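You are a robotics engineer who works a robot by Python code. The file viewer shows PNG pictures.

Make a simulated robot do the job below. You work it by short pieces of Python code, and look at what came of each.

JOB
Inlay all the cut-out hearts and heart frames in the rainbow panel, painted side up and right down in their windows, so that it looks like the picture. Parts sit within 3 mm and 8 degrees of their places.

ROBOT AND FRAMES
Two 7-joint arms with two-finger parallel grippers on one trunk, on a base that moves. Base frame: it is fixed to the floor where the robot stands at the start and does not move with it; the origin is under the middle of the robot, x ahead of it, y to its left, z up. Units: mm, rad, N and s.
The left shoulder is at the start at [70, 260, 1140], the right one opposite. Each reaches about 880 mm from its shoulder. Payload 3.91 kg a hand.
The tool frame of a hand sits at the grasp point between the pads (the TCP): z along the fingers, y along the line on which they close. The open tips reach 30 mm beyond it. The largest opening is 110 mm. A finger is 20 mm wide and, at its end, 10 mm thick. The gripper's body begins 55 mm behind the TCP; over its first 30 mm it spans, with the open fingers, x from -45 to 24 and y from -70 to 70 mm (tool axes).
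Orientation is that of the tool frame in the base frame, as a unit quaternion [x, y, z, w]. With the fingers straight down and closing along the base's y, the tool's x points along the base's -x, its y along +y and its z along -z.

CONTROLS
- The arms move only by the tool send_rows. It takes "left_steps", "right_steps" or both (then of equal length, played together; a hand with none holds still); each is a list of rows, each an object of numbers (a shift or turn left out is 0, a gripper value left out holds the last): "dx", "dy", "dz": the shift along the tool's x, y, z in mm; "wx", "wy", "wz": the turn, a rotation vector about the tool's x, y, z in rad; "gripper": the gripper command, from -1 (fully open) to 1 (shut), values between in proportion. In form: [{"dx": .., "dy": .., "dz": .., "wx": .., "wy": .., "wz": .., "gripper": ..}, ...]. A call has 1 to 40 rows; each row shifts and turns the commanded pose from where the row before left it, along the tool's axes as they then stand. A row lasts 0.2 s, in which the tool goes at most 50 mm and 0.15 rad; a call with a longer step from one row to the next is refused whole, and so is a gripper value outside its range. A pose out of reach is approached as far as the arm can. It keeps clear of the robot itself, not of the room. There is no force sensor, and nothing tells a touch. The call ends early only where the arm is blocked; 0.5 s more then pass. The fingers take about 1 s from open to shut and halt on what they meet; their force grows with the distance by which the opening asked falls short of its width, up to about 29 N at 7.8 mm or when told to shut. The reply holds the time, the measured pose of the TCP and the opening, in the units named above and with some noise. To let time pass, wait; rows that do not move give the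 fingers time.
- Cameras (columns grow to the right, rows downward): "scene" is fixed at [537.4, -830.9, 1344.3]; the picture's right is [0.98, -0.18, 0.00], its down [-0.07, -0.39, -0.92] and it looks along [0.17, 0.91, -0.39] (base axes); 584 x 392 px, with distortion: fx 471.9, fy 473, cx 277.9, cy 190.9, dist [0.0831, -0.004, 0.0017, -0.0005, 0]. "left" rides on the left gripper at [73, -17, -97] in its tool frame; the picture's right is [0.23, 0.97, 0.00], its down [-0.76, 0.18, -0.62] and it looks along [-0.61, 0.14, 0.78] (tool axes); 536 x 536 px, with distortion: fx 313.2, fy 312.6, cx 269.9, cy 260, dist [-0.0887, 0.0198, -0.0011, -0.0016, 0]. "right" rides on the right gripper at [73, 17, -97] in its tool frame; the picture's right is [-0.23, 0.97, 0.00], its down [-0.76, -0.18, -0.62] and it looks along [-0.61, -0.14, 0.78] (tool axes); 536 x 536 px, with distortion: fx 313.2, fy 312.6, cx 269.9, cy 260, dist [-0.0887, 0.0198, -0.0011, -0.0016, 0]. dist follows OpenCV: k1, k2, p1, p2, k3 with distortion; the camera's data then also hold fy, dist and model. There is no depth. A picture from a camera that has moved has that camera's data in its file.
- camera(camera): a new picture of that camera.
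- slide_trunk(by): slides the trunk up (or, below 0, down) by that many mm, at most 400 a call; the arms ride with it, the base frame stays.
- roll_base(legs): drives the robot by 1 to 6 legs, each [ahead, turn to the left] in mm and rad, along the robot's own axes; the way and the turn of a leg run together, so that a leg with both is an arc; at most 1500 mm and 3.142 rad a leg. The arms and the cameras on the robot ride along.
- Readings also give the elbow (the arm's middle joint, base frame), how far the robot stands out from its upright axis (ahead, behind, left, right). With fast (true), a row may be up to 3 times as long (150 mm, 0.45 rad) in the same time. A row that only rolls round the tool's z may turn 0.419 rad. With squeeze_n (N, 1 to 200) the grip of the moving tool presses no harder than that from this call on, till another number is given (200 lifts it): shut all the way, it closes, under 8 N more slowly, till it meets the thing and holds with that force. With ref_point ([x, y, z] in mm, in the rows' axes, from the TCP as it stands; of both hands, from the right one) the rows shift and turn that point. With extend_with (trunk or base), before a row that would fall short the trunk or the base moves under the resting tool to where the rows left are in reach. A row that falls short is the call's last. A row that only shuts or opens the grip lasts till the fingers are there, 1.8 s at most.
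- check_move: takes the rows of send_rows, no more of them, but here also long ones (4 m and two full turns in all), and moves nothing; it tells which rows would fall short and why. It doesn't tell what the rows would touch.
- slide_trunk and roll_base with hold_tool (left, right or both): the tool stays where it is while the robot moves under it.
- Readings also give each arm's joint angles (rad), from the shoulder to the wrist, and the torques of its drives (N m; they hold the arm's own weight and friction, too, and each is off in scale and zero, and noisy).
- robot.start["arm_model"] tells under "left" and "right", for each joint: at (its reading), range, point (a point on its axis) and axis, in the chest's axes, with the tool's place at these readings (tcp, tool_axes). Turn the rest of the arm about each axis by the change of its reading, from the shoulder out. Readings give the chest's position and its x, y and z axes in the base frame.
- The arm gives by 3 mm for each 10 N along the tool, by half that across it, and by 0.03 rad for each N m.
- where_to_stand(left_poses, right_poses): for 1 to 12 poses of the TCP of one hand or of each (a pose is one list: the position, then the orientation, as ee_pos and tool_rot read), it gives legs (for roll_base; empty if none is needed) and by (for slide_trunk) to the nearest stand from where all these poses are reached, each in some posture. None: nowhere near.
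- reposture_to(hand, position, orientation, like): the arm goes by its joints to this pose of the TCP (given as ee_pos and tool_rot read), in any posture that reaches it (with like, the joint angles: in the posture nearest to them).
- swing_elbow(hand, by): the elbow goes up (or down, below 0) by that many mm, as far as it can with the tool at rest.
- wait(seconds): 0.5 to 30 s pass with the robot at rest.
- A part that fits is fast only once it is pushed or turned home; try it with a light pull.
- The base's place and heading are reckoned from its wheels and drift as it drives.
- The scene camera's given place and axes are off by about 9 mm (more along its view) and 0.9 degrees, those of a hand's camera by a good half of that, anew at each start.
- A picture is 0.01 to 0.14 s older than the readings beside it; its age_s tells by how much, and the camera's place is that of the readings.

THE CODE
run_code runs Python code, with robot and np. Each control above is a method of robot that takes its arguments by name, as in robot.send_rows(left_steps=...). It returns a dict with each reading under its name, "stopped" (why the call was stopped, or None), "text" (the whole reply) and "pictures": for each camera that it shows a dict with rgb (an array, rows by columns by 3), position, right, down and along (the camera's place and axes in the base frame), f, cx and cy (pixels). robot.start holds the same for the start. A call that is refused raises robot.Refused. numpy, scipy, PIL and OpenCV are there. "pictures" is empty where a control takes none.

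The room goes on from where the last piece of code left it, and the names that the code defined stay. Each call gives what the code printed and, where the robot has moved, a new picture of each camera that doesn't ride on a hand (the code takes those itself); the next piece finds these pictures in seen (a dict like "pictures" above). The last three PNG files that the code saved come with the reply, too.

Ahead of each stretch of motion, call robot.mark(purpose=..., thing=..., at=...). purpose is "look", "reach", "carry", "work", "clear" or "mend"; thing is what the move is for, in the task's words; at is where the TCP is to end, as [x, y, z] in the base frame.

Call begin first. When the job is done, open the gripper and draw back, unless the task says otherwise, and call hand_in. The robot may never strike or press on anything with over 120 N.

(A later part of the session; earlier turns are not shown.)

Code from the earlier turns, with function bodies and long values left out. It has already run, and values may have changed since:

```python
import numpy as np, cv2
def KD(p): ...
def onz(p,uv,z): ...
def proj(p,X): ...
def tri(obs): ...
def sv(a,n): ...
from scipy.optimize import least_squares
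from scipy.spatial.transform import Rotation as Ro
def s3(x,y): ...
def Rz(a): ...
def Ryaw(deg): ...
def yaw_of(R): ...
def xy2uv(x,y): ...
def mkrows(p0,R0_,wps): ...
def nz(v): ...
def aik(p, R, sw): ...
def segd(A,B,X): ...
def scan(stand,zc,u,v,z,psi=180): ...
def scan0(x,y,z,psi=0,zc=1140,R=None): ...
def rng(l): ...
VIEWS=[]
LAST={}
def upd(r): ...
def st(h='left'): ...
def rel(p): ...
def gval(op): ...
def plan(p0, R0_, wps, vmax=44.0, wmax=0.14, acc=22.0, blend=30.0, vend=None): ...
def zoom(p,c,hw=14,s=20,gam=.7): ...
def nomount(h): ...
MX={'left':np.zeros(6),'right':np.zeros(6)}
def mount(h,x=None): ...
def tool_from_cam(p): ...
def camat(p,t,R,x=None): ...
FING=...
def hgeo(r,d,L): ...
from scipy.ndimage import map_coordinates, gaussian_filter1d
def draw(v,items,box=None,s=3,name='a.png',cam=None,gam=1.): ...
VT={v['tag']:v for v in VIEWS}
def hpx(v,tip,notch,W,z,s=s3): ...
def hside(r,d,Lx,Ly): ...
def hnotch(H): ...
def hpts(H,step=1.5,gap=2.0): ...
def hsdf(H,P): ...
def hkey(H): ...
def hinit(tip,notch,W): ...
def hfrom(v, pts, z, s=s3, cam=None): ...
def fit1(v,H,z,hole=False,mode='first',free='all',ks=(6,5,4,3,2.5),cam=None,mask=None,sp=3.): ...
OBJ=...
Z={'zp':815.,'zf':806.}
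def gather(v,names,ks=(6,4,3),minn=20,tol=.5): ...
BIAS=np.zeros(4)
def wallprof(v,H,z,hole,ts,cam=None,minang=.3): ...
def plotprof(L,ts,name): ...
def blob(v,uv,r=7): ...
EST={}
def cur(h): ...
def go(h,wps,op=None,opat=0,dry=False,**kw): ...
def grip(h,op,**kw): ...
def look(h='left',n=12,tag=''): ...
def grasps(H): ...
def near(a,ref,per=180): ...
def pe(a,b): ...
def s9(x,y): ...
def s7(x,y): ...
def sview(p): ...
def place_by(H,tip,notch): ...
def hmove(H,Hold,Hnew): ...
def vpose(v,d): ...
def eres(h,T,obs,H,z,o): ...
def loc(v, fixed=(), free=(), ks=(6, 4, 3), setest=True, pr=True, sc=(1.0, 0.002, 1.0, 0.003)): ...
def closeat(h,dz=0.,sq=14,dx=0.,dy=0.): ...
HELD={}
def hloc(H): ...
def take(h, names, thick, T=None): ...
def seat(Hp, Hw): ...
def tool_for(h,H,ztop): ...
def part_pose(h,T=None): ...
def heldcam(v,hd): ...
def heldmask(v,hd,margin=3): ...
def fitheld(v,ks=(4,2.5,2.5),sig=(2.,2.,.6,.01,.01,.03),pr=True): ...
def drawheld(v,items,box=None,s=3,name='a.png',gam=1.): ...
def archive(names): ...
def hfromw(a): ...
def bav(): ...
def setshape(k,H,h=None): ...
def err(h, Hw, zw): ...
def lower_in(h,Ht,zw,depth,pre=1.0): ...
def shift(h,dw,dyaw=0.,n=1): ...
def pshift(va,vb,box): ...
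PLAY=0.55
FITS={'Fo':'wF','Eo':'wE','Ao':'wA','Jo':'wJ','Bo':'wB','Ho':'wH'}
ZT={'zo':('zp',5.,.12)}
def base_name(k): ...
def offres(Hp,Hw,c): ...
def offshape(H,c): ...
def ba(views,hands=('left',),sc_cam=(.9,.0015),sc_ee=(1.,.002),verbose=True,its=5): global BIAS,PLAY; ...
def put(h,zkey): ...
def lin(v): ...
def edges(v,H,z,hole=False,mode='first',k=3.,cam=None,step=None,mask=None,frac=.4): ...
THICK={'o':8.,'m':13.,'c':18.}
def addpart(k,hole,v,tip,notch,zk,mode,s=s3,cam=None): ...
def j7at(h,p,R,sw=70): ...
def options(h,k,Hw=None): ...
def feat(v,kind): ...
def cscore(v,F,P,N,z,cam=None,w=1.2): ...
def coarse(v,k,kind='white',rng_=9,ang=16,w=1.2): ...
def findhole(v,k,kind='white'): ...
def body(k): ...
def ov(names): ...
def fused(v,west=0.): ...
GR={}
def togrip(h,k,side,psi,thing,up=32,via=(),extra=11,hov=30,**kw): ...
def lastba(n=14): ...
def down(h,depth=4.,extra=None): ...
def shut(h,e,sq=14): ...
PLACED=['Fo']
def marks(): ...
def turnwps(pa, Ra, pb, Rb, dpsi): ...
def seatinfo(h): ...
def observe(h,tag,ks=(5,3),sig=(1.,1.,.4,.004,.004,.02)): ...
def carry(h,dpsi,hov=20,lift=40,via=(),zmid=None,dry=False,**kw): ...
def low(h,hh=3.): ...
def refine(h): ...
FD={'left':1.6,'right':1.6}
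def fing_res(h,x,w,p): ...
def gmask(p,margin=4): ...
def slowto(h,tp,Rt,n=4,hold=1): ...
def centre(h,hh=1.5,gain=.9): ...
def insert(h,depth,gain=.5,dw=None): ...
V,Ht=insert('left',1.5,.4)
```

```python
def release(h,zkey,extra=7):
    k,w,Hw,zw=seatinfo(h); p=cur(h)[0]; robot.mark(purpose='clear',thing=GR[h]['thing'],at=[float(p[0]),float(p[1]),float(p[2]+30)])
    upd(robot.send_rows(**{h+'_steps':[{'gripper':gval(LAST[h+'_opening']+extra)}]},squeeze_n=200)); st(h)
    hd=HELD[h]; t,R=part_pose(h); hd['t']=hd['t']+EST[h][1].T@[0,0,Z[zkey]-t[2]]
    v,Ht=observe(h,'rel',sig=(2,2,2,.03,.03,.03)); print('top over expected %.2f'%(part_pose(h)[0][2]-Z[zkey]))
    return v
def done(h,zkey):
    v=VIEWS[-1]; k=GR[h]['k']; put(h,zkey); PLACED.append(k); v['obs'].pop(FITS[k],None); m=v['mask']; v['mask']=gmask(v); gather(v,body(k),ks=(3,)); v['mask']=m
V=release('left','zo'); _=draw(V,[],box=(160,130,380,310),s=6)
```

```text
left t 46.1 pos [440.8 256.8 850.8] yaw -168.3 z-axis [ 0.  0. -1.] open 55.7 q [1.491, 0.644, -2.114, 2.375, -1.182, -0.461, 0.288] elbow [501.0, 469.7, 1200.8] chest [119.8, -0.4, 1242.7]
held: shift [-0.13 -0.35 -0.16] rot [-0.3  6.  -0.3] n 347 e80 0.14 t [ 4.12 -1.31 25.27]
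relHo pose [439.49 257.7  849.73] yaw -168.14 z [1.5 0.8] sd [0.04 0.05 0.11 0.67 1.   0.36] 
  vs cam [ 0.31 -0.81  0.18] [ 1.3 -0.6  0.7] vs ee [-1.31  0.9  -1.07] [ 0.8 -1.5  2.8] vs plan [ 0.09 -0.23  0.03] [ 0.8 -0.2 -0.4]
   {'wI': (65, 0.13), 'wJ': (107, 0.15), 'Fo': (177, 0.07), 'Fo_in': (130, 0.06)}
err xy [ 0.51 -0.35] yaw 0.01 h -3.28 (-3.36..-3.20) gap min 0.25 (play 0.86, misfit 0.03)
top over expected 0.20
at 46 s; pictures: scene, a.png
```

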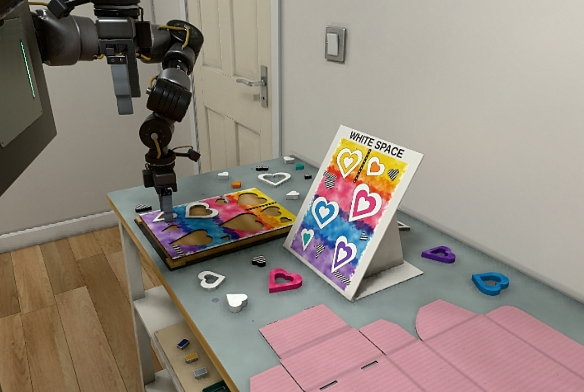

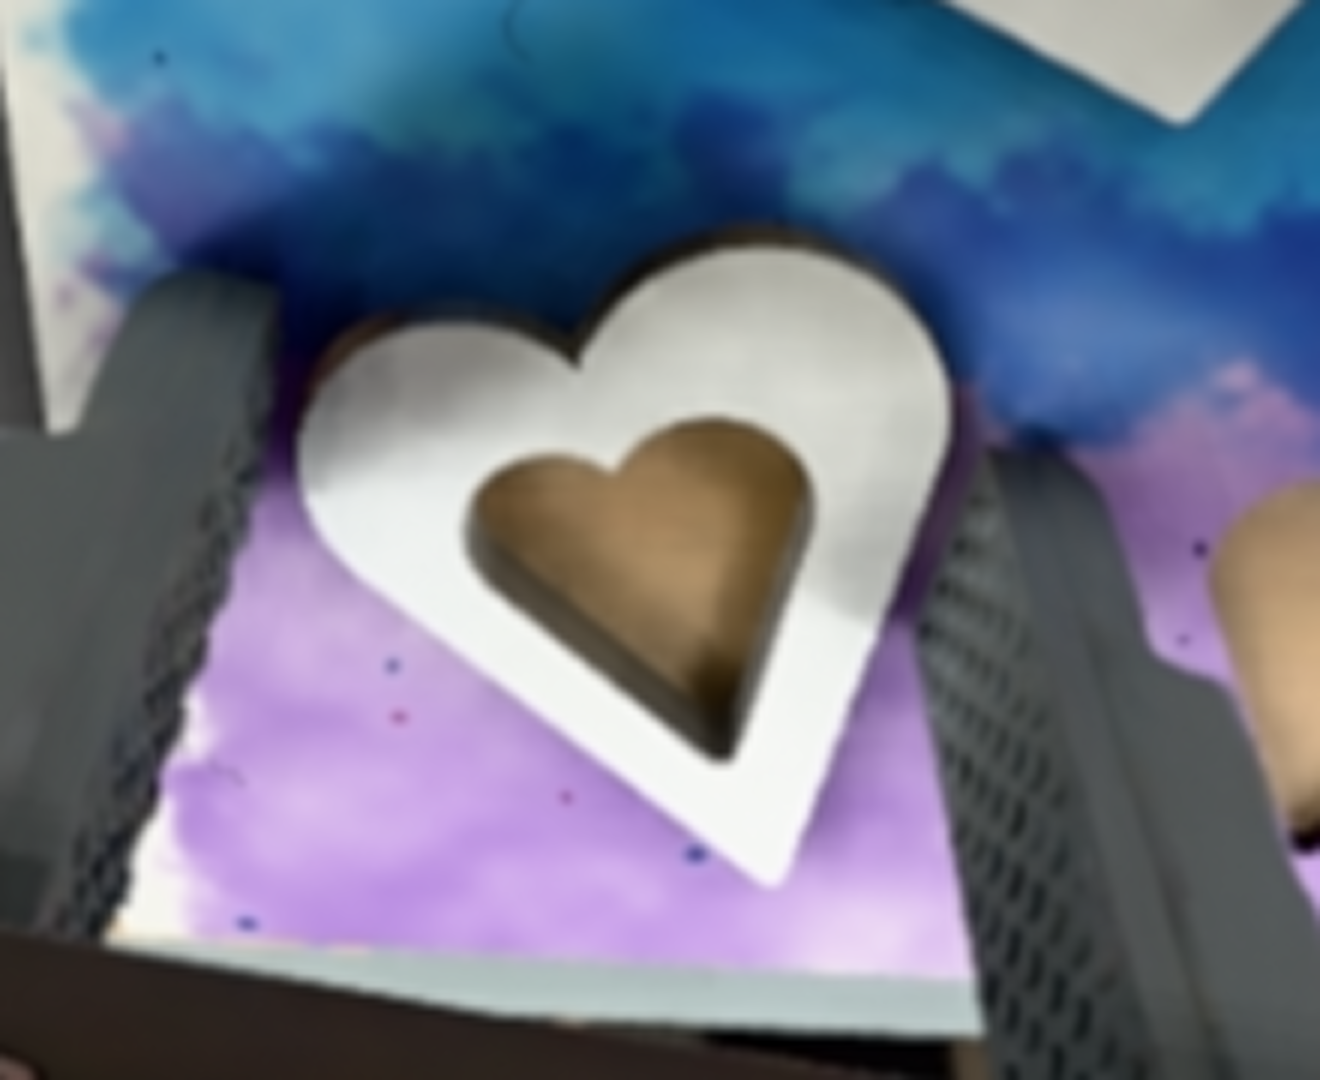

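```python
done('left','zo')
edges3=edges
def stripes(v,H,z,c,mk):
    P,_=hpts(H,1,0); lo,hi=P.min(0),P.max(0); X,Y=np.meshgrid(np.arange(lo[0],hi[0],.4),np.arange(lo[1],hi[1],.4)); Q=np.c_[X.ravel(),Y.ravel()]; Q=Q[hsdf(H,Q)<-1.2]
    uv=proj(c,np.c_[Q,np.full(len(Q),z)]); ok=(uv>1).all(1)&(uv<534).all(1); ok[ok]=mk[uv[ok,1].astype(int),uv[ok,0].astype(int)]==0
    if ok.sum()<100: return None
    Q=Q[ok]-H[:2];uv=uv[ok]; I=map_coordinates(v['rgb'].mean(2),[uv[:,1],uv[:,0]],order=1); I=I-I.mean()
    def amp(a,per): return (I*np.exp(-2j*np.pi*(Q@[np.cos(a),np.sin(a)])/per)).mean()
    best=max(((abs(amp(a,p)),a,p) for a in np.arange(0,np.pi,.06) for p in np.arange(3,8,.3)))
    from scipy.optimize import minimize
    o=minimize(lambda x:-abs(amp(*x)),best[1:],method='Nelder-Mead'); return o.x[0],o.x[1],np.angle(amp(*o.x))
def peak(v,uv,n,k,pol,thr=9):
    s=np.arange(-k-1,k+1.01,.25); G=uv[:,None,:]+s[None,:,None]*n[:,None,:]; pr=map_coordinates(lin(v).mean(2),[G[...,1],G[...,0]],order=1,mode='nearest')
    g=gaussian_filter1d(pr,2.2,axis=1,order=1,mode='nearest')*4*200/((pr.mean(1,keepdims=True)+.02)**.545)*pol[:,None]
    j=(g*np.exp(-.25*(s/k)**2))[:,4:-4].argmax(1)+4; i=np.arange(len(uv)); a,b,c=g[i,j-1],g[i,j],g[i,j+1]
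    ok=(b>=a)&(b>=c)&(b>thr); off=s[j]+.125*(a-c)/np.minimum(a-2*b+c,-1e-6)
    return uv+np.clip(off,-k-1,k+1)[:,None]*n,ok
SBOT=[True]
def edges(v,H,z,hole=False,mode='first',k=3.,cam=None,step=None,mask=None):
    if mode!='stripe':
        uv,sc,w=edges3(v,H,z,hole,mode,k,cam,step,mask); return uv,sc,w,np.zeros(len(sc))
    c=cam or v['cam']; mk=v['mask'] if mask is None else mask; S=stripes(v,H,z,c,mk); E=(np.zeros((0,2)),np.zeros(0),np.zeros(0,bool),np.zeros(0))
    if S is None: return E
    a,per,ph=S; P,N=hpts(H,.45,1.2); kv=np.array([np.cos(a),np.sin(a)]); sd=np.array([-kv[1],kv[0]]); cs=np.cos(2*np.pi*((P-H[:2])@kv)/per+ph)
    z3=lambda A,zz:np.c_[A,np.full(len(A),zz)]; d=c['position']-z3(P,z); tn=(d[:,:2]*N).sum(1)/d[:,2]; out=[]
    def run(sel,D,zz,pol):
        if sel.sum()==0: return
        uv=proj(c,z3(P[sel],zz)); ok=(uv>4).all(1)&(uv<531).all(1); ok[ok]=mk[uv[ok,1].round().astype(int),uv[ok,0].round().astype(int)]==0
        if ok.sum()==0: return
        p=P[sel][ok];uv=uv[ok]; dn=(proj(c,z3(p+.1*D[sel][ok],zz))-uv)*10; L=np.linalg.norm(dn,axis=1); u,g=peak(v,uv,dn/L[:,None],k,pol[sel][ok])
        out.append((u[g],(L*np.minimum(1,1.))[g],np.zeros(g.sum(),bool),np.full(g.sum(),zz-z)))
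    dot=N@sd; D=np.sign(dot)[:,None]*sd
    run((abs(dot)>.4)&((cs>.6)|((cs<-.6)&(tn<-.02)&SBOT[0])),D,z,-np.sign(cs))
    if SBOT[0]: run((tn>.12)&(np.arange(len(P))%2==0),N,z-THICK['s'],np.ones(len(P)))
    return tuple(np.concatenate(x) for x in zip(*out)) if out else E
def torays(v,uv):
    K,D=KD(v); nn=cv2.undistortPointsIter(uv.reshape(-1,1,2),K,D,None,None,(3,50,1e-9)).reshape(-1,2); return np.c_[nn,np.ones(len(nn))]
def fit1(v,H,z,hole=False,mode='first',free='all',ks=(6,5,4,3,2.5),cam=None,mask=None,sp=3.):
    H=np.array(H,float); c=cam or v['cam']; n=8 if free=='all' else 3; H0=H.copy()
    for k in ks:
        uv,sc,w,dz=edges(v,H,z,hole,mode,k,cam=c,mask=mask)
        if len(uv)<8: return (H,99,0) 
        P=onz(c,uv,z+dz)
        f=lambda x:np.r_[hsdf(np.r_[x,H[n:]],P)*sc/.4,(x[3:]-H0[3:n])/sp,(x[:3]-H0[:3])/[20,20,.5]]
        o=least_squares(f,H[:n],loss='cauchy' if k<4 else 'soft_l1',f_scale=1.5); H[:n]=o.x
    r=hsdf(H,P)*sc
    return H,np.percentile(np.abs(r),80),len(r)
def gather(v,names,ks=(6,4,3),minn=20,tol=.5):
    v['obs']=v.get('obs',{})
    for k in names:
        o=OBJ[k]; z=Z[o['z']]; v['obs'].pop(k,None); tl=tol*(1.6 if o['mode']=='stripe' else 1)
        H,e,n=fit1(v,o['H'],z,o['hole'],o['mode'],free='pose',ks=ks)
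        if n<minn or e>1.5: continue
        H,e,n=fit1(v,H,z,o['hole'],o['mode'],ks=(2.5,),sp=.7)
        if e>tl: continue
        uv,sc,w,dz=edges(v,H,z,o['hole'],o['mode'],2.5); good=np.abs(hsdf(H,onz(v['cam'],uv,z+dz))*sc)<.8
        v['obs'][k]=(torays(v,uv[good]),sc[good],w[good],dz[good])
for v in VIEWS:
    for k,o in v['obs'].items():
        if len(o)==3: v['obs'][k]=o+(np.zeros(len(o[1])),)
def eres(h,T,obs,H,z,o,m=None,b=None):
    ray,sc,w,dz=obs; t,R=T; c,M=mount(h,m); C=t+R@c; D=ray@(M@R.T); P=C+D*((z+dz-C[2])/D[:,2])[:,None]
    j=2 if o['mode']=='win' else 0; b=BIAS if b is None else b
    return hsdf(H,P)*sc*(-1 if o['hole'] else 1)-np.where(w,b[j+1],b[j])*(1 if o['mode'] in('win','white') else .3)
def fitheld(v,ks=(4,2.5,2.5),sig=(2.,2.,.6,.01,.01,.03),pr=True):
    h=v['hand']; hd=HELD[h]; gm=gmask(v,3); t0,R0_=hd['t'].copy(),hd['R'].copy(); x=np.zeros(6)
    pose=lambda x:(t0+x[:3],cv2.Rodrigues(x[3:].copy())[0]@R0_)
    for k_ in ks:
        c=heldcam(v,hd); ob={}
        for k in hd['names']:
            uv,sc,w,dz=edges(v,hd['H'][k],0.,OBJ[k]['hole'],OBJ[k]['mode'],k_,cam=c,mask=gm,step=.7)
            if len(uv)>5: ob[k]=(torays(v,uv),sc,w,dz)
        def f(x,raw=False):
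            t,R=pose(x); e=np.concatenate([eres(h,(-R.T@t,R.T),ob[k],hd['H'][k],0.,OBJ[k]) for k in ob])
            if raw: return e
            e=e/.5; return np.r_[x/sig,e/(1+(e/(.7 if k_<3 else 2))**2)**.4]
        x=least_squares(f,x,x_scale='jac').x; hd['t'],hd['R']=pose(x)
    v['mask']=gmask(v)|heldmask(v,hd); v['held']=dict(hd)
    e=f(x,True)
    if pr: print('held: shift',x[:3].round(2),'rot',(x[3:]*1e3).round(1),'n',len(e),'e80 %.2f'%np.percentile(abs(e),80),'t',hd['t'].round(2))
def ba(views,hands=('left',),sc_cam=(.9,.0015),sc_ee=(1.,.002),verbose=True,its=5):
    global BIAS,PLAY
    names=sorted({k for v in views for k in v['obs']}); zs=sorted({OBJ[k]['z'] for k in names}|{'zp','zf'})
    idx={};n=0
    def add(k,m):
        nonlocal n; idx[k]=slice(n,n+m); n+=m
    for h in hands: add(h,7)
    add('bias',4);add('play',1)
    for z in zs: add(z,1)
    for k in names: add(k,8)
    for i in range(len(views)): add(i,6)
    x0=np.zeros(n)
    for h in hands: x0[idx[h]]=np.r_[MX[h],9.7]
    for z in zs: x0[idx[z]]=Z[z]
    for k in names: x0[idx[k]]=OBJ[k]['H']
    for i,v in enumerate(views): x0[idx[i]]=v.get('dx',np.zeros(6))
    x0[idx['bias']]=BIAS; x0[idx['play']]=PLAY
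    blocks=[]
    for i,v in enumerate(views):
        h=v['hand']; ee=np.r_[v['tcp']-v['T0'][0],Ro.from_matrix(v['R']@v['T0'][1].T).as_rotvec()]; v['ee']=ee
        blocks.append(([i],lambda d,ee=ee:np.r_[d/np.repeat(sc_cam,3),(d-ee)/np.repeat(sc_ee,3)],0))
        for k,ob in v['obs'].items():
            blocks.append(([h,i,k,OBJ[k]['z'],'bias'],lambda m,d,H,z,b,v=v,ob=ob,o=OBJ[k],h=h:eres(h,vpose(v,d),ob,H,z[0],o,m[:6],b)/.5,1))
    for h in hands:
        p=[v for v in views if v['hand']==h][0]
        blocks.append(([h],lambda m,h=h,p=p:np.r_[fing_res(h,m[:6],m[6],p)/.4,m[:3]/5,m[3:6]/.009,(m[6]-10)/.5],0))
    blocks.append((['bias'],lambda b:b/.3,0)); blocks.append((['play'],lambda c:(c-.8)/.3,0))
    for z,(z0,d,s) in ZT.items():
        if z in idx and z0 in idx: blocks.append(([z,z0],lambda a,b,d=d,s=s:(a-b-d)/s,0))
    first={}
    for k in names:
        blocks.append(([k],lambda H,H0=OBJ[k]['H'].copy():(H-H0)/[30,30,1,3,3,3,5,5],0))
        b=base_name(k)
        if b in first: blocks.append(([k,first[b]],lambda a,b:(a-b)[3:]/.01,0))
        else: first[b]=k
    for p,w in FITS.items():
        if p in first and w in first: blocks.append(([first[p],first[w],'play'],lambda a,b,c:offres(a,b,c[0])/.04,0))
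    x=x0
    for it in range(its):
        A=np.eye(n)*1e-9;g=np.zeros(n);cost=0
        for keys,f,rob in blocks:
            a=[x[idx[k]].copy() for k in keys]; r=f(*a); J=[];cols=[]
            for ai,k in zip(a,keys):
                for j in range(len(ai)):
                    ai[j]+=1e-5; J.append((f(*a)-r)/1e-5); ai[j]-=1e-5; cols.append(idx[k].start+j)
            J=np.array(J); wt=1/(1+(r/.6)**2) if (rob and it>0) else (1/(1+(r/3)**2) if rob else np.ones(len(r)))
            A[np.ix_(cols,cols)]+=(J*wt)@J.T; g[cols]+=(J*wt)@r; cost+=(wt*r*r).sum()
        x=x-np.linalg.solve(A,g)
    for h in hands: MX[h]=x[idx[h]][:6].copy()
    BIAS=x[idx['bias']].copy(); PLAY=x[idx['play']][0]
    for z in zs: Z[z]=float(x[idx[z]][0])
    for k in names: OBJ[k]['H']=x[idx[k]].copy()
    for k in OBJ:
        if k not in names and base_name(k) in first: OBJ[k]['H'][3:]=OBJ[first[base_name(k)]]['H'][3:]
    for i,v in enumerate(views): v['dx']=x[idx[i]].copy(); v['cam']=camat(v,*vpose(v,v['dx']))
    if verbose: print('BA cost',round(cost,1),'bias',BIAS.round(2),'play %.3f'%PLAY,{z:round(Z[z],2) for z in zs},[(MX[h]*[1,1,1,1e3,1e3,1e3]).round(2) for h in hands])
THICK['s']=13.; Z['zs']=Z['zf']+5; ZT['zs']=('zf',5.,3.)
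print(tri([(VT['overHo']['cam'],s3(262,568)),(VT['mid']['cam'],s3(258,267))]),tri([(VT['overHo']['cam'],s3(282,541)),(VT['mid']['cam'],s3(281,262))]))
addpart('Is','wI',VT['overHo'],(262,568),(237,702),'zs','stripe')
for t in('overHo','lowHo','hovHo','mid'):
    for th in (11,12,13,14):
        THICK['s']=th; r=fit1(VT[t],OBJ['Is']['H'],Z['zf']-8+th,mode='stripe',free='pose',ks=(5,3,2.5)); print(t,th,r[0][:3].round(2),round(r[1],2),r[2])
```

```text
(array([392.53698941, 346.79386095, 809.7811837 ]), [np.float64(0.3216673223344002), np.float64(0.32166732233431444)]) (array([394.19365976, 347.21252096, 800.27023499]), [np.float64(0.00493520764801689), np.float64(0.004935207648115113)])
overHo 11 [362.07 349.22   3.19] 0.36 91
overHo 12 [363.01 349.02   3.22] 0.77 75
overHo 13 [363.88 348.5    3.25] 0.96 64
overHo 14 [365.14 348.13   3.29] 1.14 57
lowHo 11 [362.19 349.25   3.19] 0.43 89
lowHo 12 [363.34 349.46   3.21] 0.87 74
lowHo 13 [364.11 348.42   3.26] 0.95 61
lowHo 14 [365.48 350.57   3.2 ] 0.46 53
hovHo 11 [359.74 351.04   3.2 ] 0.23 48
hovHo 12 [359.59 351.53   3.21] 0.66 43
hovHo 13 [359.54 352.07   3.22] 0.86 38
hovHo 14 [359.8  350.88   3.2 ] 0.18 25
mid 11 [361.87 350.29   3.18] 0.33 115
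mid 12 [362.06 350.4    3.18] 0.37 115
mid 13 [361.99 350.45   3.19] 0.55 110
mid 14 [361.31 350.53   3.19] 0.49 89
at 46 s; pictures: none, as the robot has not moved
```

```python
for t in('overHo','lowHo','hovHo','mid'):
    for th in (9,9.5,10,10.5):
        THICK['s']=th; r=fit1(VT[t],OBJ['Is']['H'],Z['zf']-8+th,mode='stripe',free='pose',ks=(5,3,2.5)); print(t,th,r[0][:3].round(2),round(r[1],2),r[2])
THICK['s']=10; Z['zs']=Z['zf']+2; ZT['zs']=('zf',2.,.2); OBJ['Is']['H']=fit1(VT['overHo'],OBJ['Is']['H'],Z['zs'],mode='stripe',free='pose',ks=(5,3,2.5))[0]
def drawobs(v,k,s=12,hw=45,name=None,cam=None,H=None,z=None,mask=None):
    c=cam or v['cam']; H=OBJ[k]['H'] if H is None else H; z=Z[OBJ[k]['z']] if z is None else z; u=proj(c,np.r_[hpts(H)[0].mean(0),z])[0]; x0,y0=int(np.clip(u[0]-hw,0,536-2*hw)),int(np.clip(u[1]-hw,0,536-2*hw))
    a=draw(v,[(H,z)],(x0,y0,x0+2*hw,y0+2*hw),s,None,cam=c)
    uv,sc,w,dz=edges(v,H,z,OBJ[k]['hole'],OBJ[k]['mode'],2.5,cam=c,mask=mask)
    for q,d in zip((uv-[x0,y0]+.5)*s-.5,dz): cv2.circle(a,(int(q[0]),int(q[1])),2,(0,255,0) if d==0 else (0,200,255),-1)
    if name: sv(a,name)
    return a
sv(np.hstack([drawobs(VT[t],'Is',6) for t in('overHo','hovHo','mid')]),'a.png')
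options('left','Is')
```

```text
overHo 9 [359.96 349.16   3.17] 0.73 85
overHo 9.5 [360.51 349.19   3.18] 0.48 86
overHo 10 [361.02 349.19   3.18] 0.3 87
overHo 10.5 [361.54 349.19   3.18] 0.23 94
lowHo 9 [360.04 349.4    3.16] 0.72 79
lowHo 9.5 [360.53 349.26   3.17] 0.43 90
lowHo 10 [361.15 349.23   3.18] 0.27 91
lowHo 10.5 [361.67 349.23   3.19] 0.27 90
hovHo 9 [360.05 350.16   3.19] 0.51 53
hovHo 9.5 [359.93 350.4    3.19] 0.33 56
hovHo 10 [359.83 350.61   3.19] 0.26 50
hovHo 10.5 [359.76 350.85   3.18] 0.26 50
mid 9 [362.07 349.99   3.18] 0.85 93
mid 9.5 [361.52 350.17   3.17] 0.71 108
mid 10 [361.66 350.12   3.18] 0.64 105
mid 10.5 [361.77 350.27   3.18] 0.42 117
 side 0 fl 90 width 27.9 foot 29/33 at [363. 349.] psi 20 -> -129  j7 0.29 -> -3.0 -> 1.11
 side 0 fl -90 width 27.9 foot 29/33 at [363. 349.] psi -160 -> 51  j7 0.29 -> 0.14 -> -2.03
 side 1 fl 90 width 26.9 foot 29/35 at [364. 347.] psi 153 -> 4  j7 0.29 -> -0.67 -> -2.85
 side 1 fl -90 width 26.9 foot 29/35 at [364. 347.] psi -27 -> -176  j7 0.29 -> 2.47 -> 0.29
at 46 s; pictures: a.png
```

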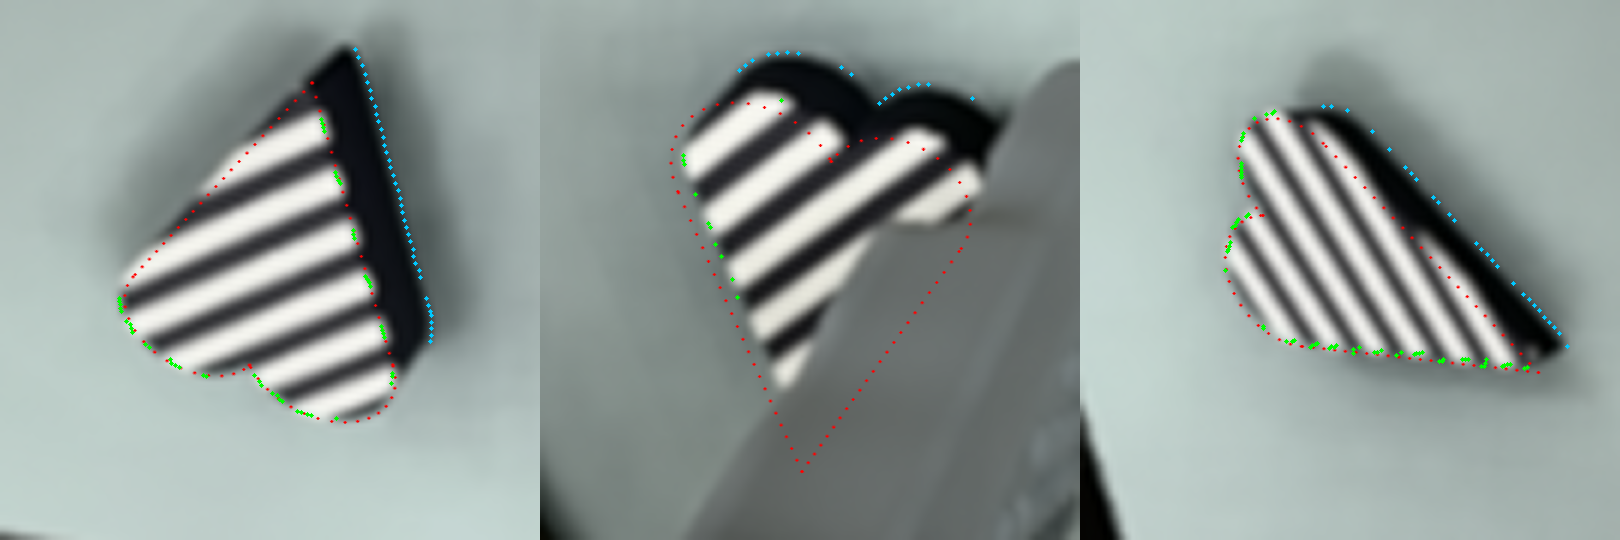

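```python
def trunk(by,**kw):
    z0=LAST['chest position'][2]; upd(robot.slide_trunk(by=by,**kw))
    for h in list(EST):
        if kw.get('hold_tool') not in(h,'both'): EST[h]=(EST[h][0]+[0,0,by],EST[h][1])
    print('chest',z0,'->',LAST['chest position'][2])
OBJ['Is']['H'][:2]=[361,350]
trunk(45); st()
V=togrip('left','Is',0,-160,'narrow striped heart',up=0,hov=26)
r=fit1(V,OBJ['Is']['H'],Z['zs'],mode='stripe',free='pose',ks=(7,5,3,2.5));print(r); OBJ['Is']['H']=r[0]; _=drawobs(V,'Is',9,60,'a.png')
```

```text
chest 1242.7 -> 1288.6
left t 47.3 pos [442.4 257.3 894.1] yaw -168.3 z-axis [ 0.  0. -1.] open 55.7 q [1.489, 0.644, -2.117, 2.37, -1.178, -0.464, 0.283] elbow [504.8, 469.4, 1249.1] chest [120.2, -0.2, 1288.6]
left t 49.0 pos [364.3 349.9 866.5] yaw -159.5 z-axis [-0.006 -0.003 -1.   ] open 38.9 q [1.333, 1.037, -2.168, 2.443, -1.082, -0.668, 0.056] elbow [393.3, 574.1, 1217.7] chest [120.0, -0.3, 1288.6]
(array([360.84899141, 349.39706087,   3.16892896,   8.08797807,   7.06963639,   6.68681374,  34.02924598,   3.97864767]), np.float64(0.6693111665236601), 78)
at 49 s; pictures: scene, a.png
```

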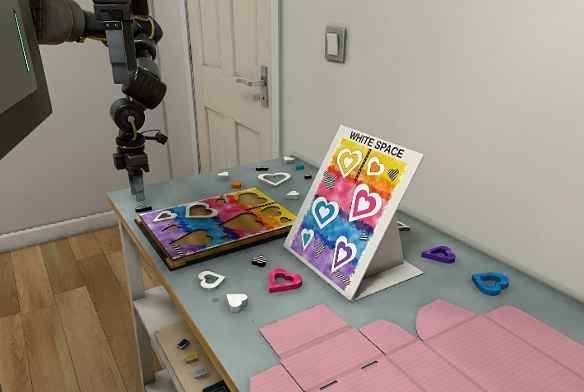

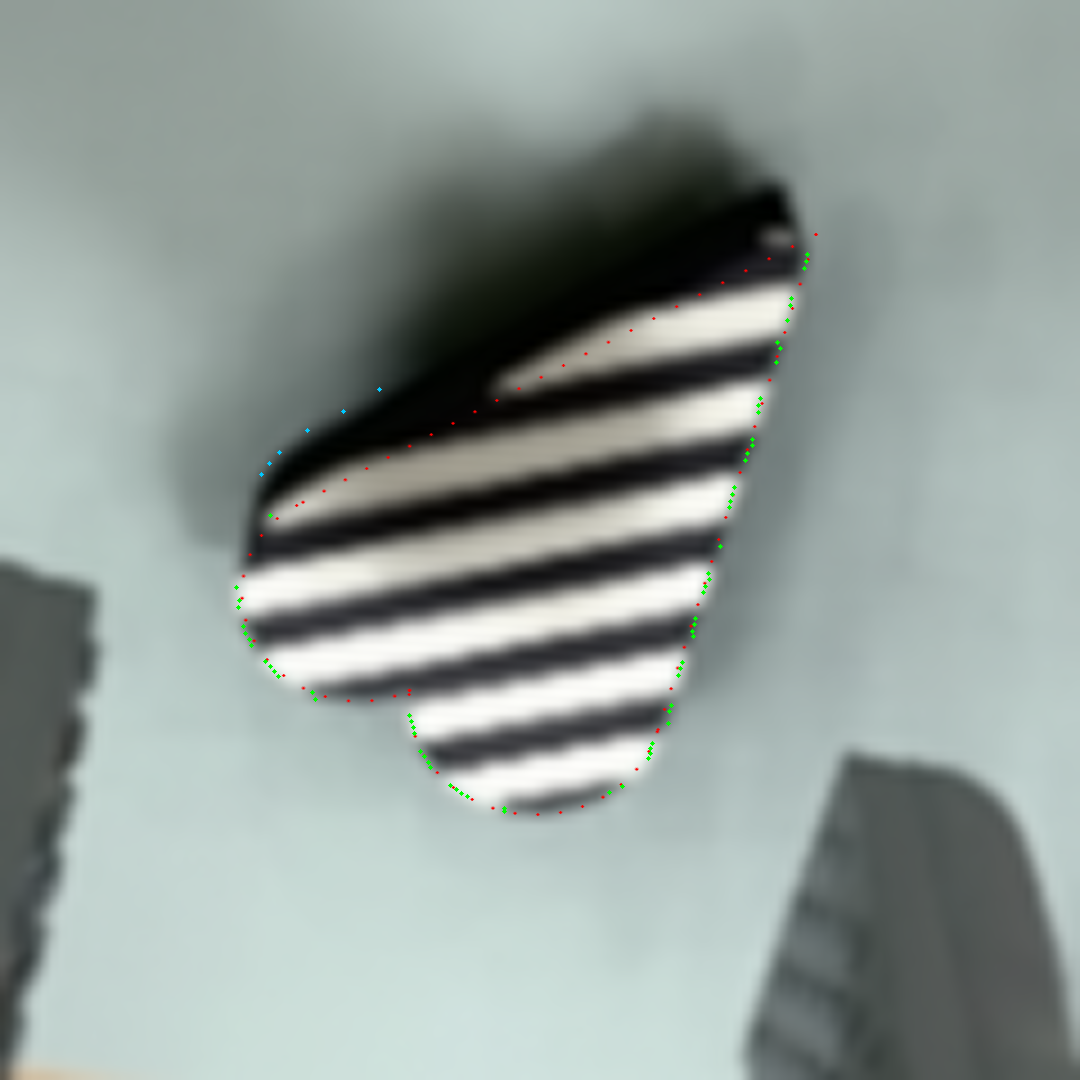

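```python
def edges(v,H,z,hole=False,mode='first',k=3.,cam=None,step=None,mask=None):
    if mode!='stripe':
        uv,sc,w=edges3(v,H,z,hole,mode,k,cam,step,mask); return uv,sc,w,np.zeros(len(sc))
    c=cam or v['cam']; mk=v['mask'] if mask is None else mask; S=stripes(v,H,z,c,mk); E=(np.zeros((0,2)),np.zeros(0),np.zeros(0,bool),np.zeros(0))
    if S is None: return E
    a,per,ph=S; P,N=hpts(H,.45,1.2); kv=np.array([np.cos(a),np.sin(a)]); sd=np.array([-kv[1],kv[0]]); cf=lambda P:np.cos(2*np.pi*((P-H[:2])@kv)/per+ph); cs=cf(P)
    z3=lambda A,zz:np.c_[A,np.full(len(A),zz)]; d=c['position']-z3(P,z); tn=(d[:,:2]*N).sum(1)/d[:,2]; out=[]
    def run(sel,D,zz,pol,thr=9,kk=k):
        if sel.sum()==0: return
        uv=proj(c,z3(P[sel],zz)); ok=(uv>4).all(1)&(uv<531).all(1); ok[ok]=mk[uv[ok,1].round().astype(int),uv[ok,0].round().astype(int)]==0
        if ok.sum()==0: return
        p=P[sel][ok];uv=uv[ok]; dn=(proj(c,z3(p+.1*D[sel][ok],zz))-uv)*10; L=np.linalg.norm(dn,axis=1); u,g=peak(v,uv,dn/L[:,None],kk,pol[sel][ok],thr)
        out.append((u[g],L[g],np.zeros(g.sum(),bool),np.full(g.sum(),zz-z)))
    dot=N@sd; D=np.sign(dot)[:,None]*sd
    run((abs(dot)>.45)&((cs>.5)|((cs<-.75)&(tn<-.02)&SBOT[0])),D,z,-np.sign(cs))
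    run((abs(dot)<=.45)&(cf(P-1.1*N)>-.1)&(cf(P+.6*N)>0),N,z,-np.ones(len(P)),kk=min(k,3))
    if SBOT[0]: run((tn>.2)&(np.arange(len(P))%3==0),N,z-THICK['s'],np.ones(len(P)),thr=45)
    return tuple(np.concatenate(x) for x in zip(*out)) if out else E
r=fit1(V,OBJ['Is']['H'],Z['zs'],mode='stripe',ks=(4,3,2.5,2.5));print(r); print(OBJ['wI']['H'].round(2))
a=drawobs(V,'Is',7,60,H=r[0])
r2=fit1(VT['lowHo'],r[0],Z['zs'],mode='stripe',ks=(4,3,2.5,2.5));print(r2)
sv(np.hstack([a,drawobs(VT['lowHo'],'wI',7,60)]),'a.png')
```

```text
(array([361.03719695, 349.23956188,   3.16218349,   8.25398268,   7.58063879,   6.64686934,  34.88479543,   3.07005881]), np.float64(0.201172208074367), 90)
[460.68 194.39   0.57   8.94   7.93   6.69  36.16   4.18]
(array([361.37870048, 349.43415598,   3.18135346,   8.24911318,   7.34156185,   6.64444449,  34.61998768,   3.84423161]), np.float64(0.1884794950139635), 75)
at 49 s; pictures: a.png
```

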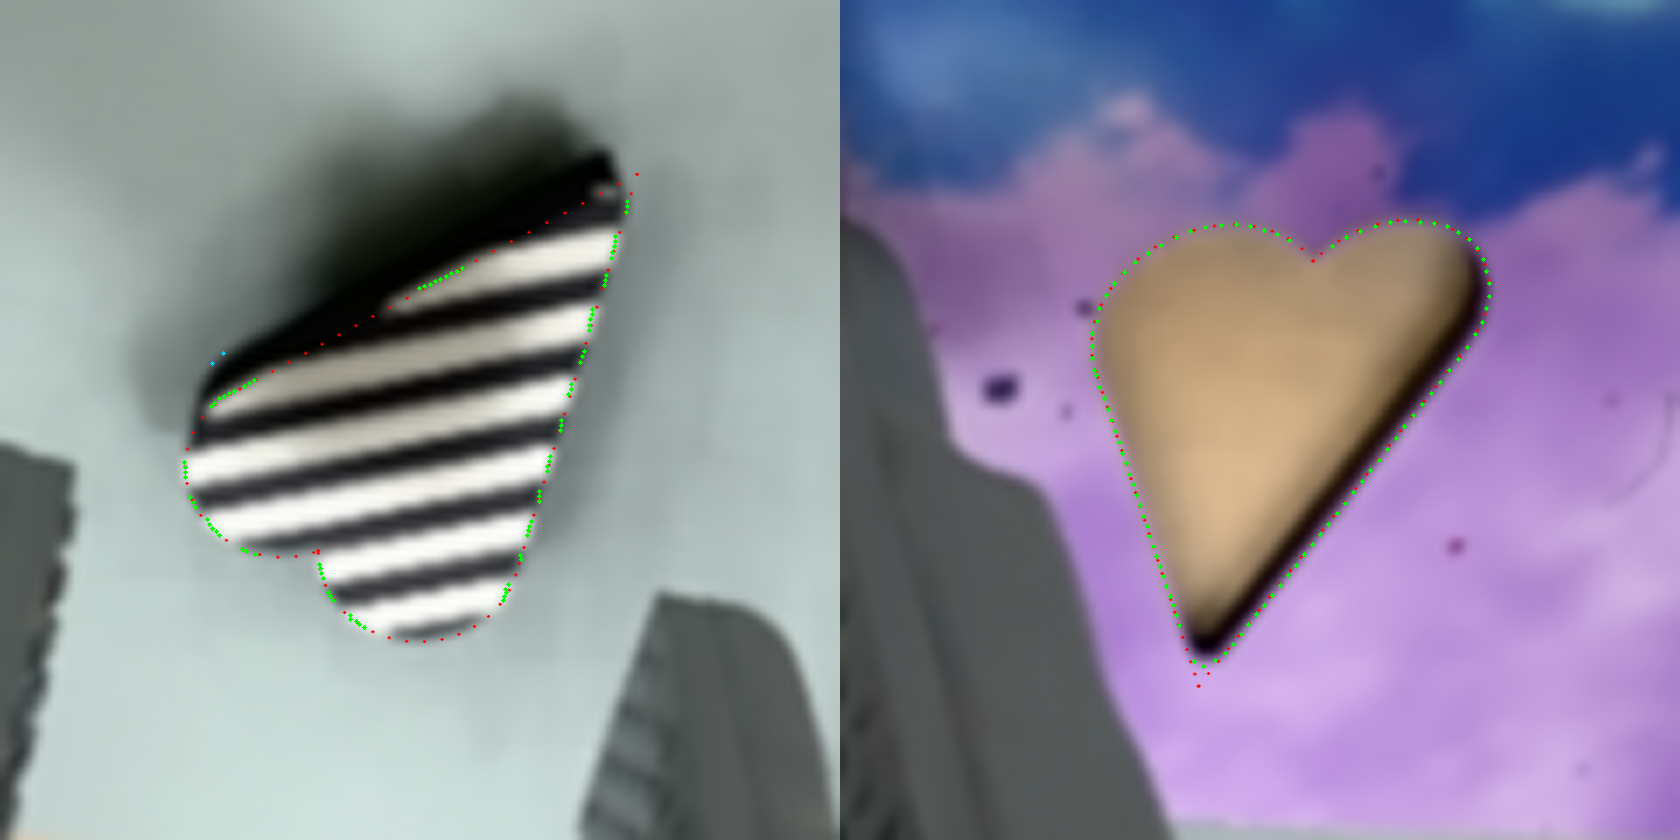

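```python
_offres=offres
def offres(Hp,Hw,c):
    r=_offres(Hp,Hw,c); r=r*[1,1,1,1,1]; m=r[[0,1,3,4]].mean(); r[[0,1,3,4]]-=m*.9; return r
OBJ['Is']['H']=r[0]
for t in('overHo','lowHo','relHo','mid'): gather(VT[t],['Is'],ks=(4,3))
gather(V,['Is']+marks(),ks=(5,3)); print(list(V['obs'])); lastba()
for k in('Is','wI','Fo','wF','Ho','wH','Eo','wE'): print(k,OBJ[k]['H'].round(2))
print(V['dx'].round(3))
def down(h,depth=4.):
    G=GR[h];k=G['k']; g=grasps(OBJ[k]['H'])[G['side']]; ps=near(g[1]+90,G['psi']); z=Z[OBJ[k]['z']]+30-depth; G['depth']=depth; G['w']=g[2]
    go(h,[(np.r_[g[0],z+16],Ryaw(ps)),(np.r_[g[0],z],Ryaw(ps))],vmax=20,acc=10,vend=4,blend=6); st(h)
    v=look(h,tag='at'+k); T=loc(v,marks(),[tuple(body(k))],ks=(7,5,3)); g=grasps(OBJ[k]['H'])[G['side']]
    e=T[1].T@(np.r_[g[0],Z[OBJ[k]['z']]]-T[0]); da=near(g[1]+90,G['psi'])-yaw_of(T[1]); print('grasp in tool',e.round(2),'yaw %.1f'%da)
    ok=k in v['obs'] and abs(e[0])<4 and abs(e[1])<3.5 and abs(da)<4 and abs(e[2]-30+depth)<2.5
    return v,e,ok
V,e,ok=down('left',5.3)
if ok: V=shut('left',e,12); hd=HELD['left']; drawobs(V,'Is',9,60,'a.png',cam=heldcam(V,hd),H=hd['H']['Is'],z=0.,mask=gmask(V,3))
else: draw(V,ov(body('Is')))
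```

```text
['Is', 'Ho', 'Ho_in']
BA cost 550.5 bias [ 0.08  0.18  0.1  -0.28] play 0.695 {'zf': 808.16, 'zo': 824.17, 'zp': 819.77, 'zs': 810.23} [array([ 2.08,  3.29, -9.94,  3.06, -1.08, -7.97])]
Is [361.42 349.73   3.18   8.27   7.29   6.7   34.41   3.92]
wI [460.73 194.4    0.56   8.91   7.92   6.69  36.23   4.09]
Fo [527.65 270.54   0.55  29.34  26.55  23.9   55.4   -9.24]
wF [527.61 270.52   0.54  30.12  27.35  23.89  56.21  -9.34]
Ho [443.22 259.81   0.63  13.11  14.75  11.94  49.05  -5.9 ]
wH [442.9  260.21   0.63  13.85  15.47  11.96  50.38  -6.02]
Eo [749.31 507.93   1.51  25.91  29.05  23.4   75.37   2.35]
wE [638.04 191.74   0.14  26.61  29.74  23.4   76.49   2.4 ]
[ 0.739 -0.66  -1.214  0.    -0.001 -0.   ]
left t 50.4 pos [364.9 348.6 835.6] yaw -159.4 z-axis [ 0.003 -0.004 -1.   ] open 38.9 q [1.264, 1.023, -2.192, 2.358, -0.965, -0.712, -0.058] elbow [390.9, 571.2, 1204.6] chest [119.1, 0.3, 1288.5]
atIs pose [364.12 349.81 835.75] yaw -159.36 z [ 1.4 -2.6] sd [0.12 0.18 0.23 1.24 1.54 1.21] 
  vs cam [ 1.46 -0.14 -0.44] [ 1.4 -0.1  0.3] vs ee [-0.78  1.21  0.15] [1.  1.3 0.3] vs plan [ 0.54 -0.21  0.82] [-2.6 -1.4 -1.3]
   {'Ho': (97, 0.1), 'Ho_in': (57, 0.17), 'Is': (74, 0.25)}
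grasp in tool [-0.5  -0.43 25.52] yaw 0.1
left t 51.6 pos [365.1 348.5 835.1] yaw -159.4 z-axis [ 0.001 -0.004 -1.   ] open 27.4 q [1.262, 1.023, -2.19, 2.356, -0.963, -0.712, -0.061] elbow [390.9, 571.2, 1204.6] chest [119.1, 0.4, 1288.5]
held: shift [-0.02  0.38 -0.36] rot [-0.  -0.5 -4.6] n 49 e80 0.25 t [-2.64 -0.54 25.16]
width 28.26
at 52 s; pictures: scene, a.png
```

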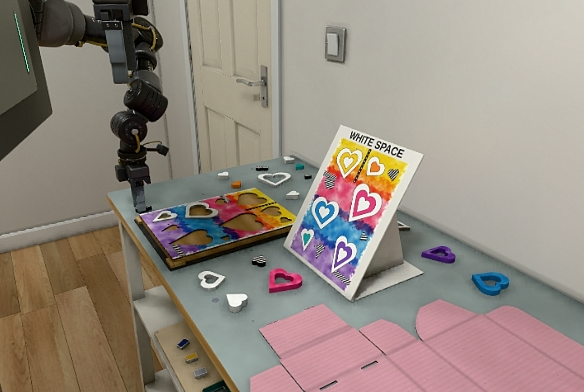

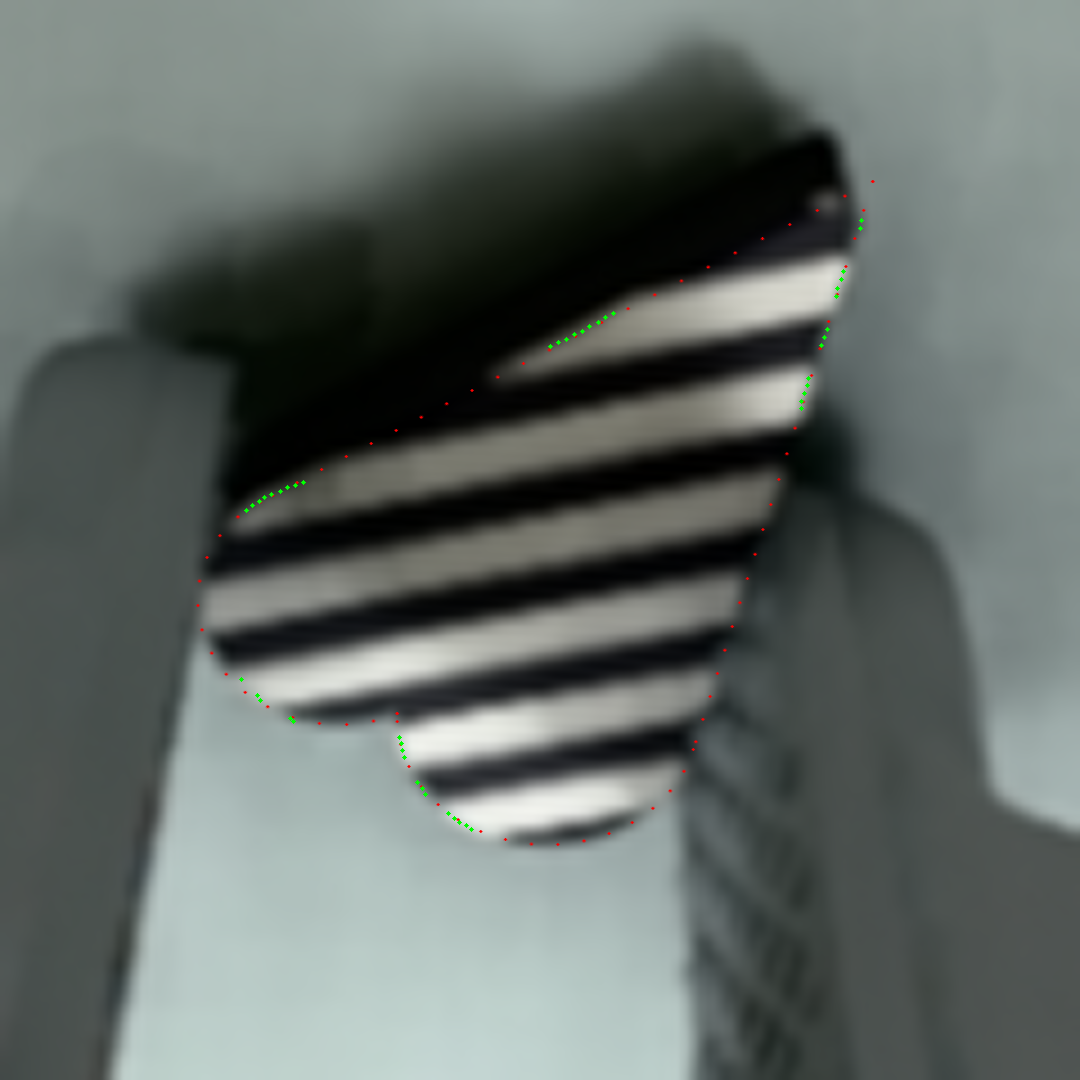

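```python
T=loc(V,marks(),ks=(5,3)); print('top in tool by landmarks',T[0][2]-Z['zs'])
SBOT[0]=False
def observe(h,tag,ks=(5,3),sig=None):
    k,w,Hw,zw=seatinfo(h); v=look(h,tag=tag+k)
    small=OBJ[k]['H'][3]<12.5
    sg=sig or ((1.,1.,.08,.002,.002,.02) if small else (1.,1.,.4,.004,.004,.02))
    fitheld(v,sig=sg); loc(v,marks(),ks=ks); k,w,Hw,zw=seatinfo(h); return v,err(h,Hw,zw)
def showheld(v,name='a.png'): drawheld(v,ov(marks()),name=name)
V,Ht=carry('left',-149,lift=0,via=[(cur('left')[0]+[3,0,16],cur('left')[1]),(np.array([385,345,872.]),Ryaw(-175))],hov=16); showheld(V)
```

```text
gripIs pose [364.29 349.46 835.04] yaw -159.40 z [ 1.6 -3.9] sd [0.12 0.2  0.29 1.39 1.59 1.22] 
  vs cam [-0.01 -1.   -0.62] [0.5 0.5 0.6] vs ee [-0.81  0.96 -0.06] [ 0.  -0.9 -0.4] vs plan [ 0.17 -0.35 -0.71] [-1.3 -0.2 -0.7]
   {'Ho': (97, 0.09), 'Ho_in': (57, 0.14)}
top in tool by landmarks 24.805704371452293
left t 56.5 pos [457.9 192.6 871.5] yaw 50.4 z-axis [-0.005  0.006 -1.   ] open 27.4 q [1.391, 0.447, -2.03, 2.224, -1.234, -0.445, -2.098] elbow [532.7, 398.4, 1213.5] chest [118.0, 0.2, 1290.2]
held: shift [ 0.05  0.02 -0.01] rot [ 0.  -0.2 -3.6] n 35 e80 0.18 t [-2.59 -0.51 25.15]
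overIs pose [458.1  193.12 870.39] yaw 50.31 z [-6.2  6.2] sd [0.05 0.05 0.05 0.85 0.76 0.33] 
  vs cam [0.78 0.38 0.98] [-0.3  2.4 -0.8] vs ee [ 0.2   0.52 -1.11] [-0.2  1.  -1.8] vs plan [-0.58  0.46 -0.53] [ 5.   3.4 -0.3]
   {'wI': (37, 0.28), 'wG': (27, 0.35), 'wE': (44, 0.28), 'wJ': (231, 0.2), 'Fo': (31, 0.2), 'Fo_in': (21, 0.27), 'Ho': (58, 0.18), 'Ho_in': (31, 0.13)}
err xy [-0.74  0.61] yaw 0.19 h 15.47 (15.39..15.56) gap min -0.35 (play 0.66, misfit 0.05)
at 57 s; pictures: scene, a.png
```

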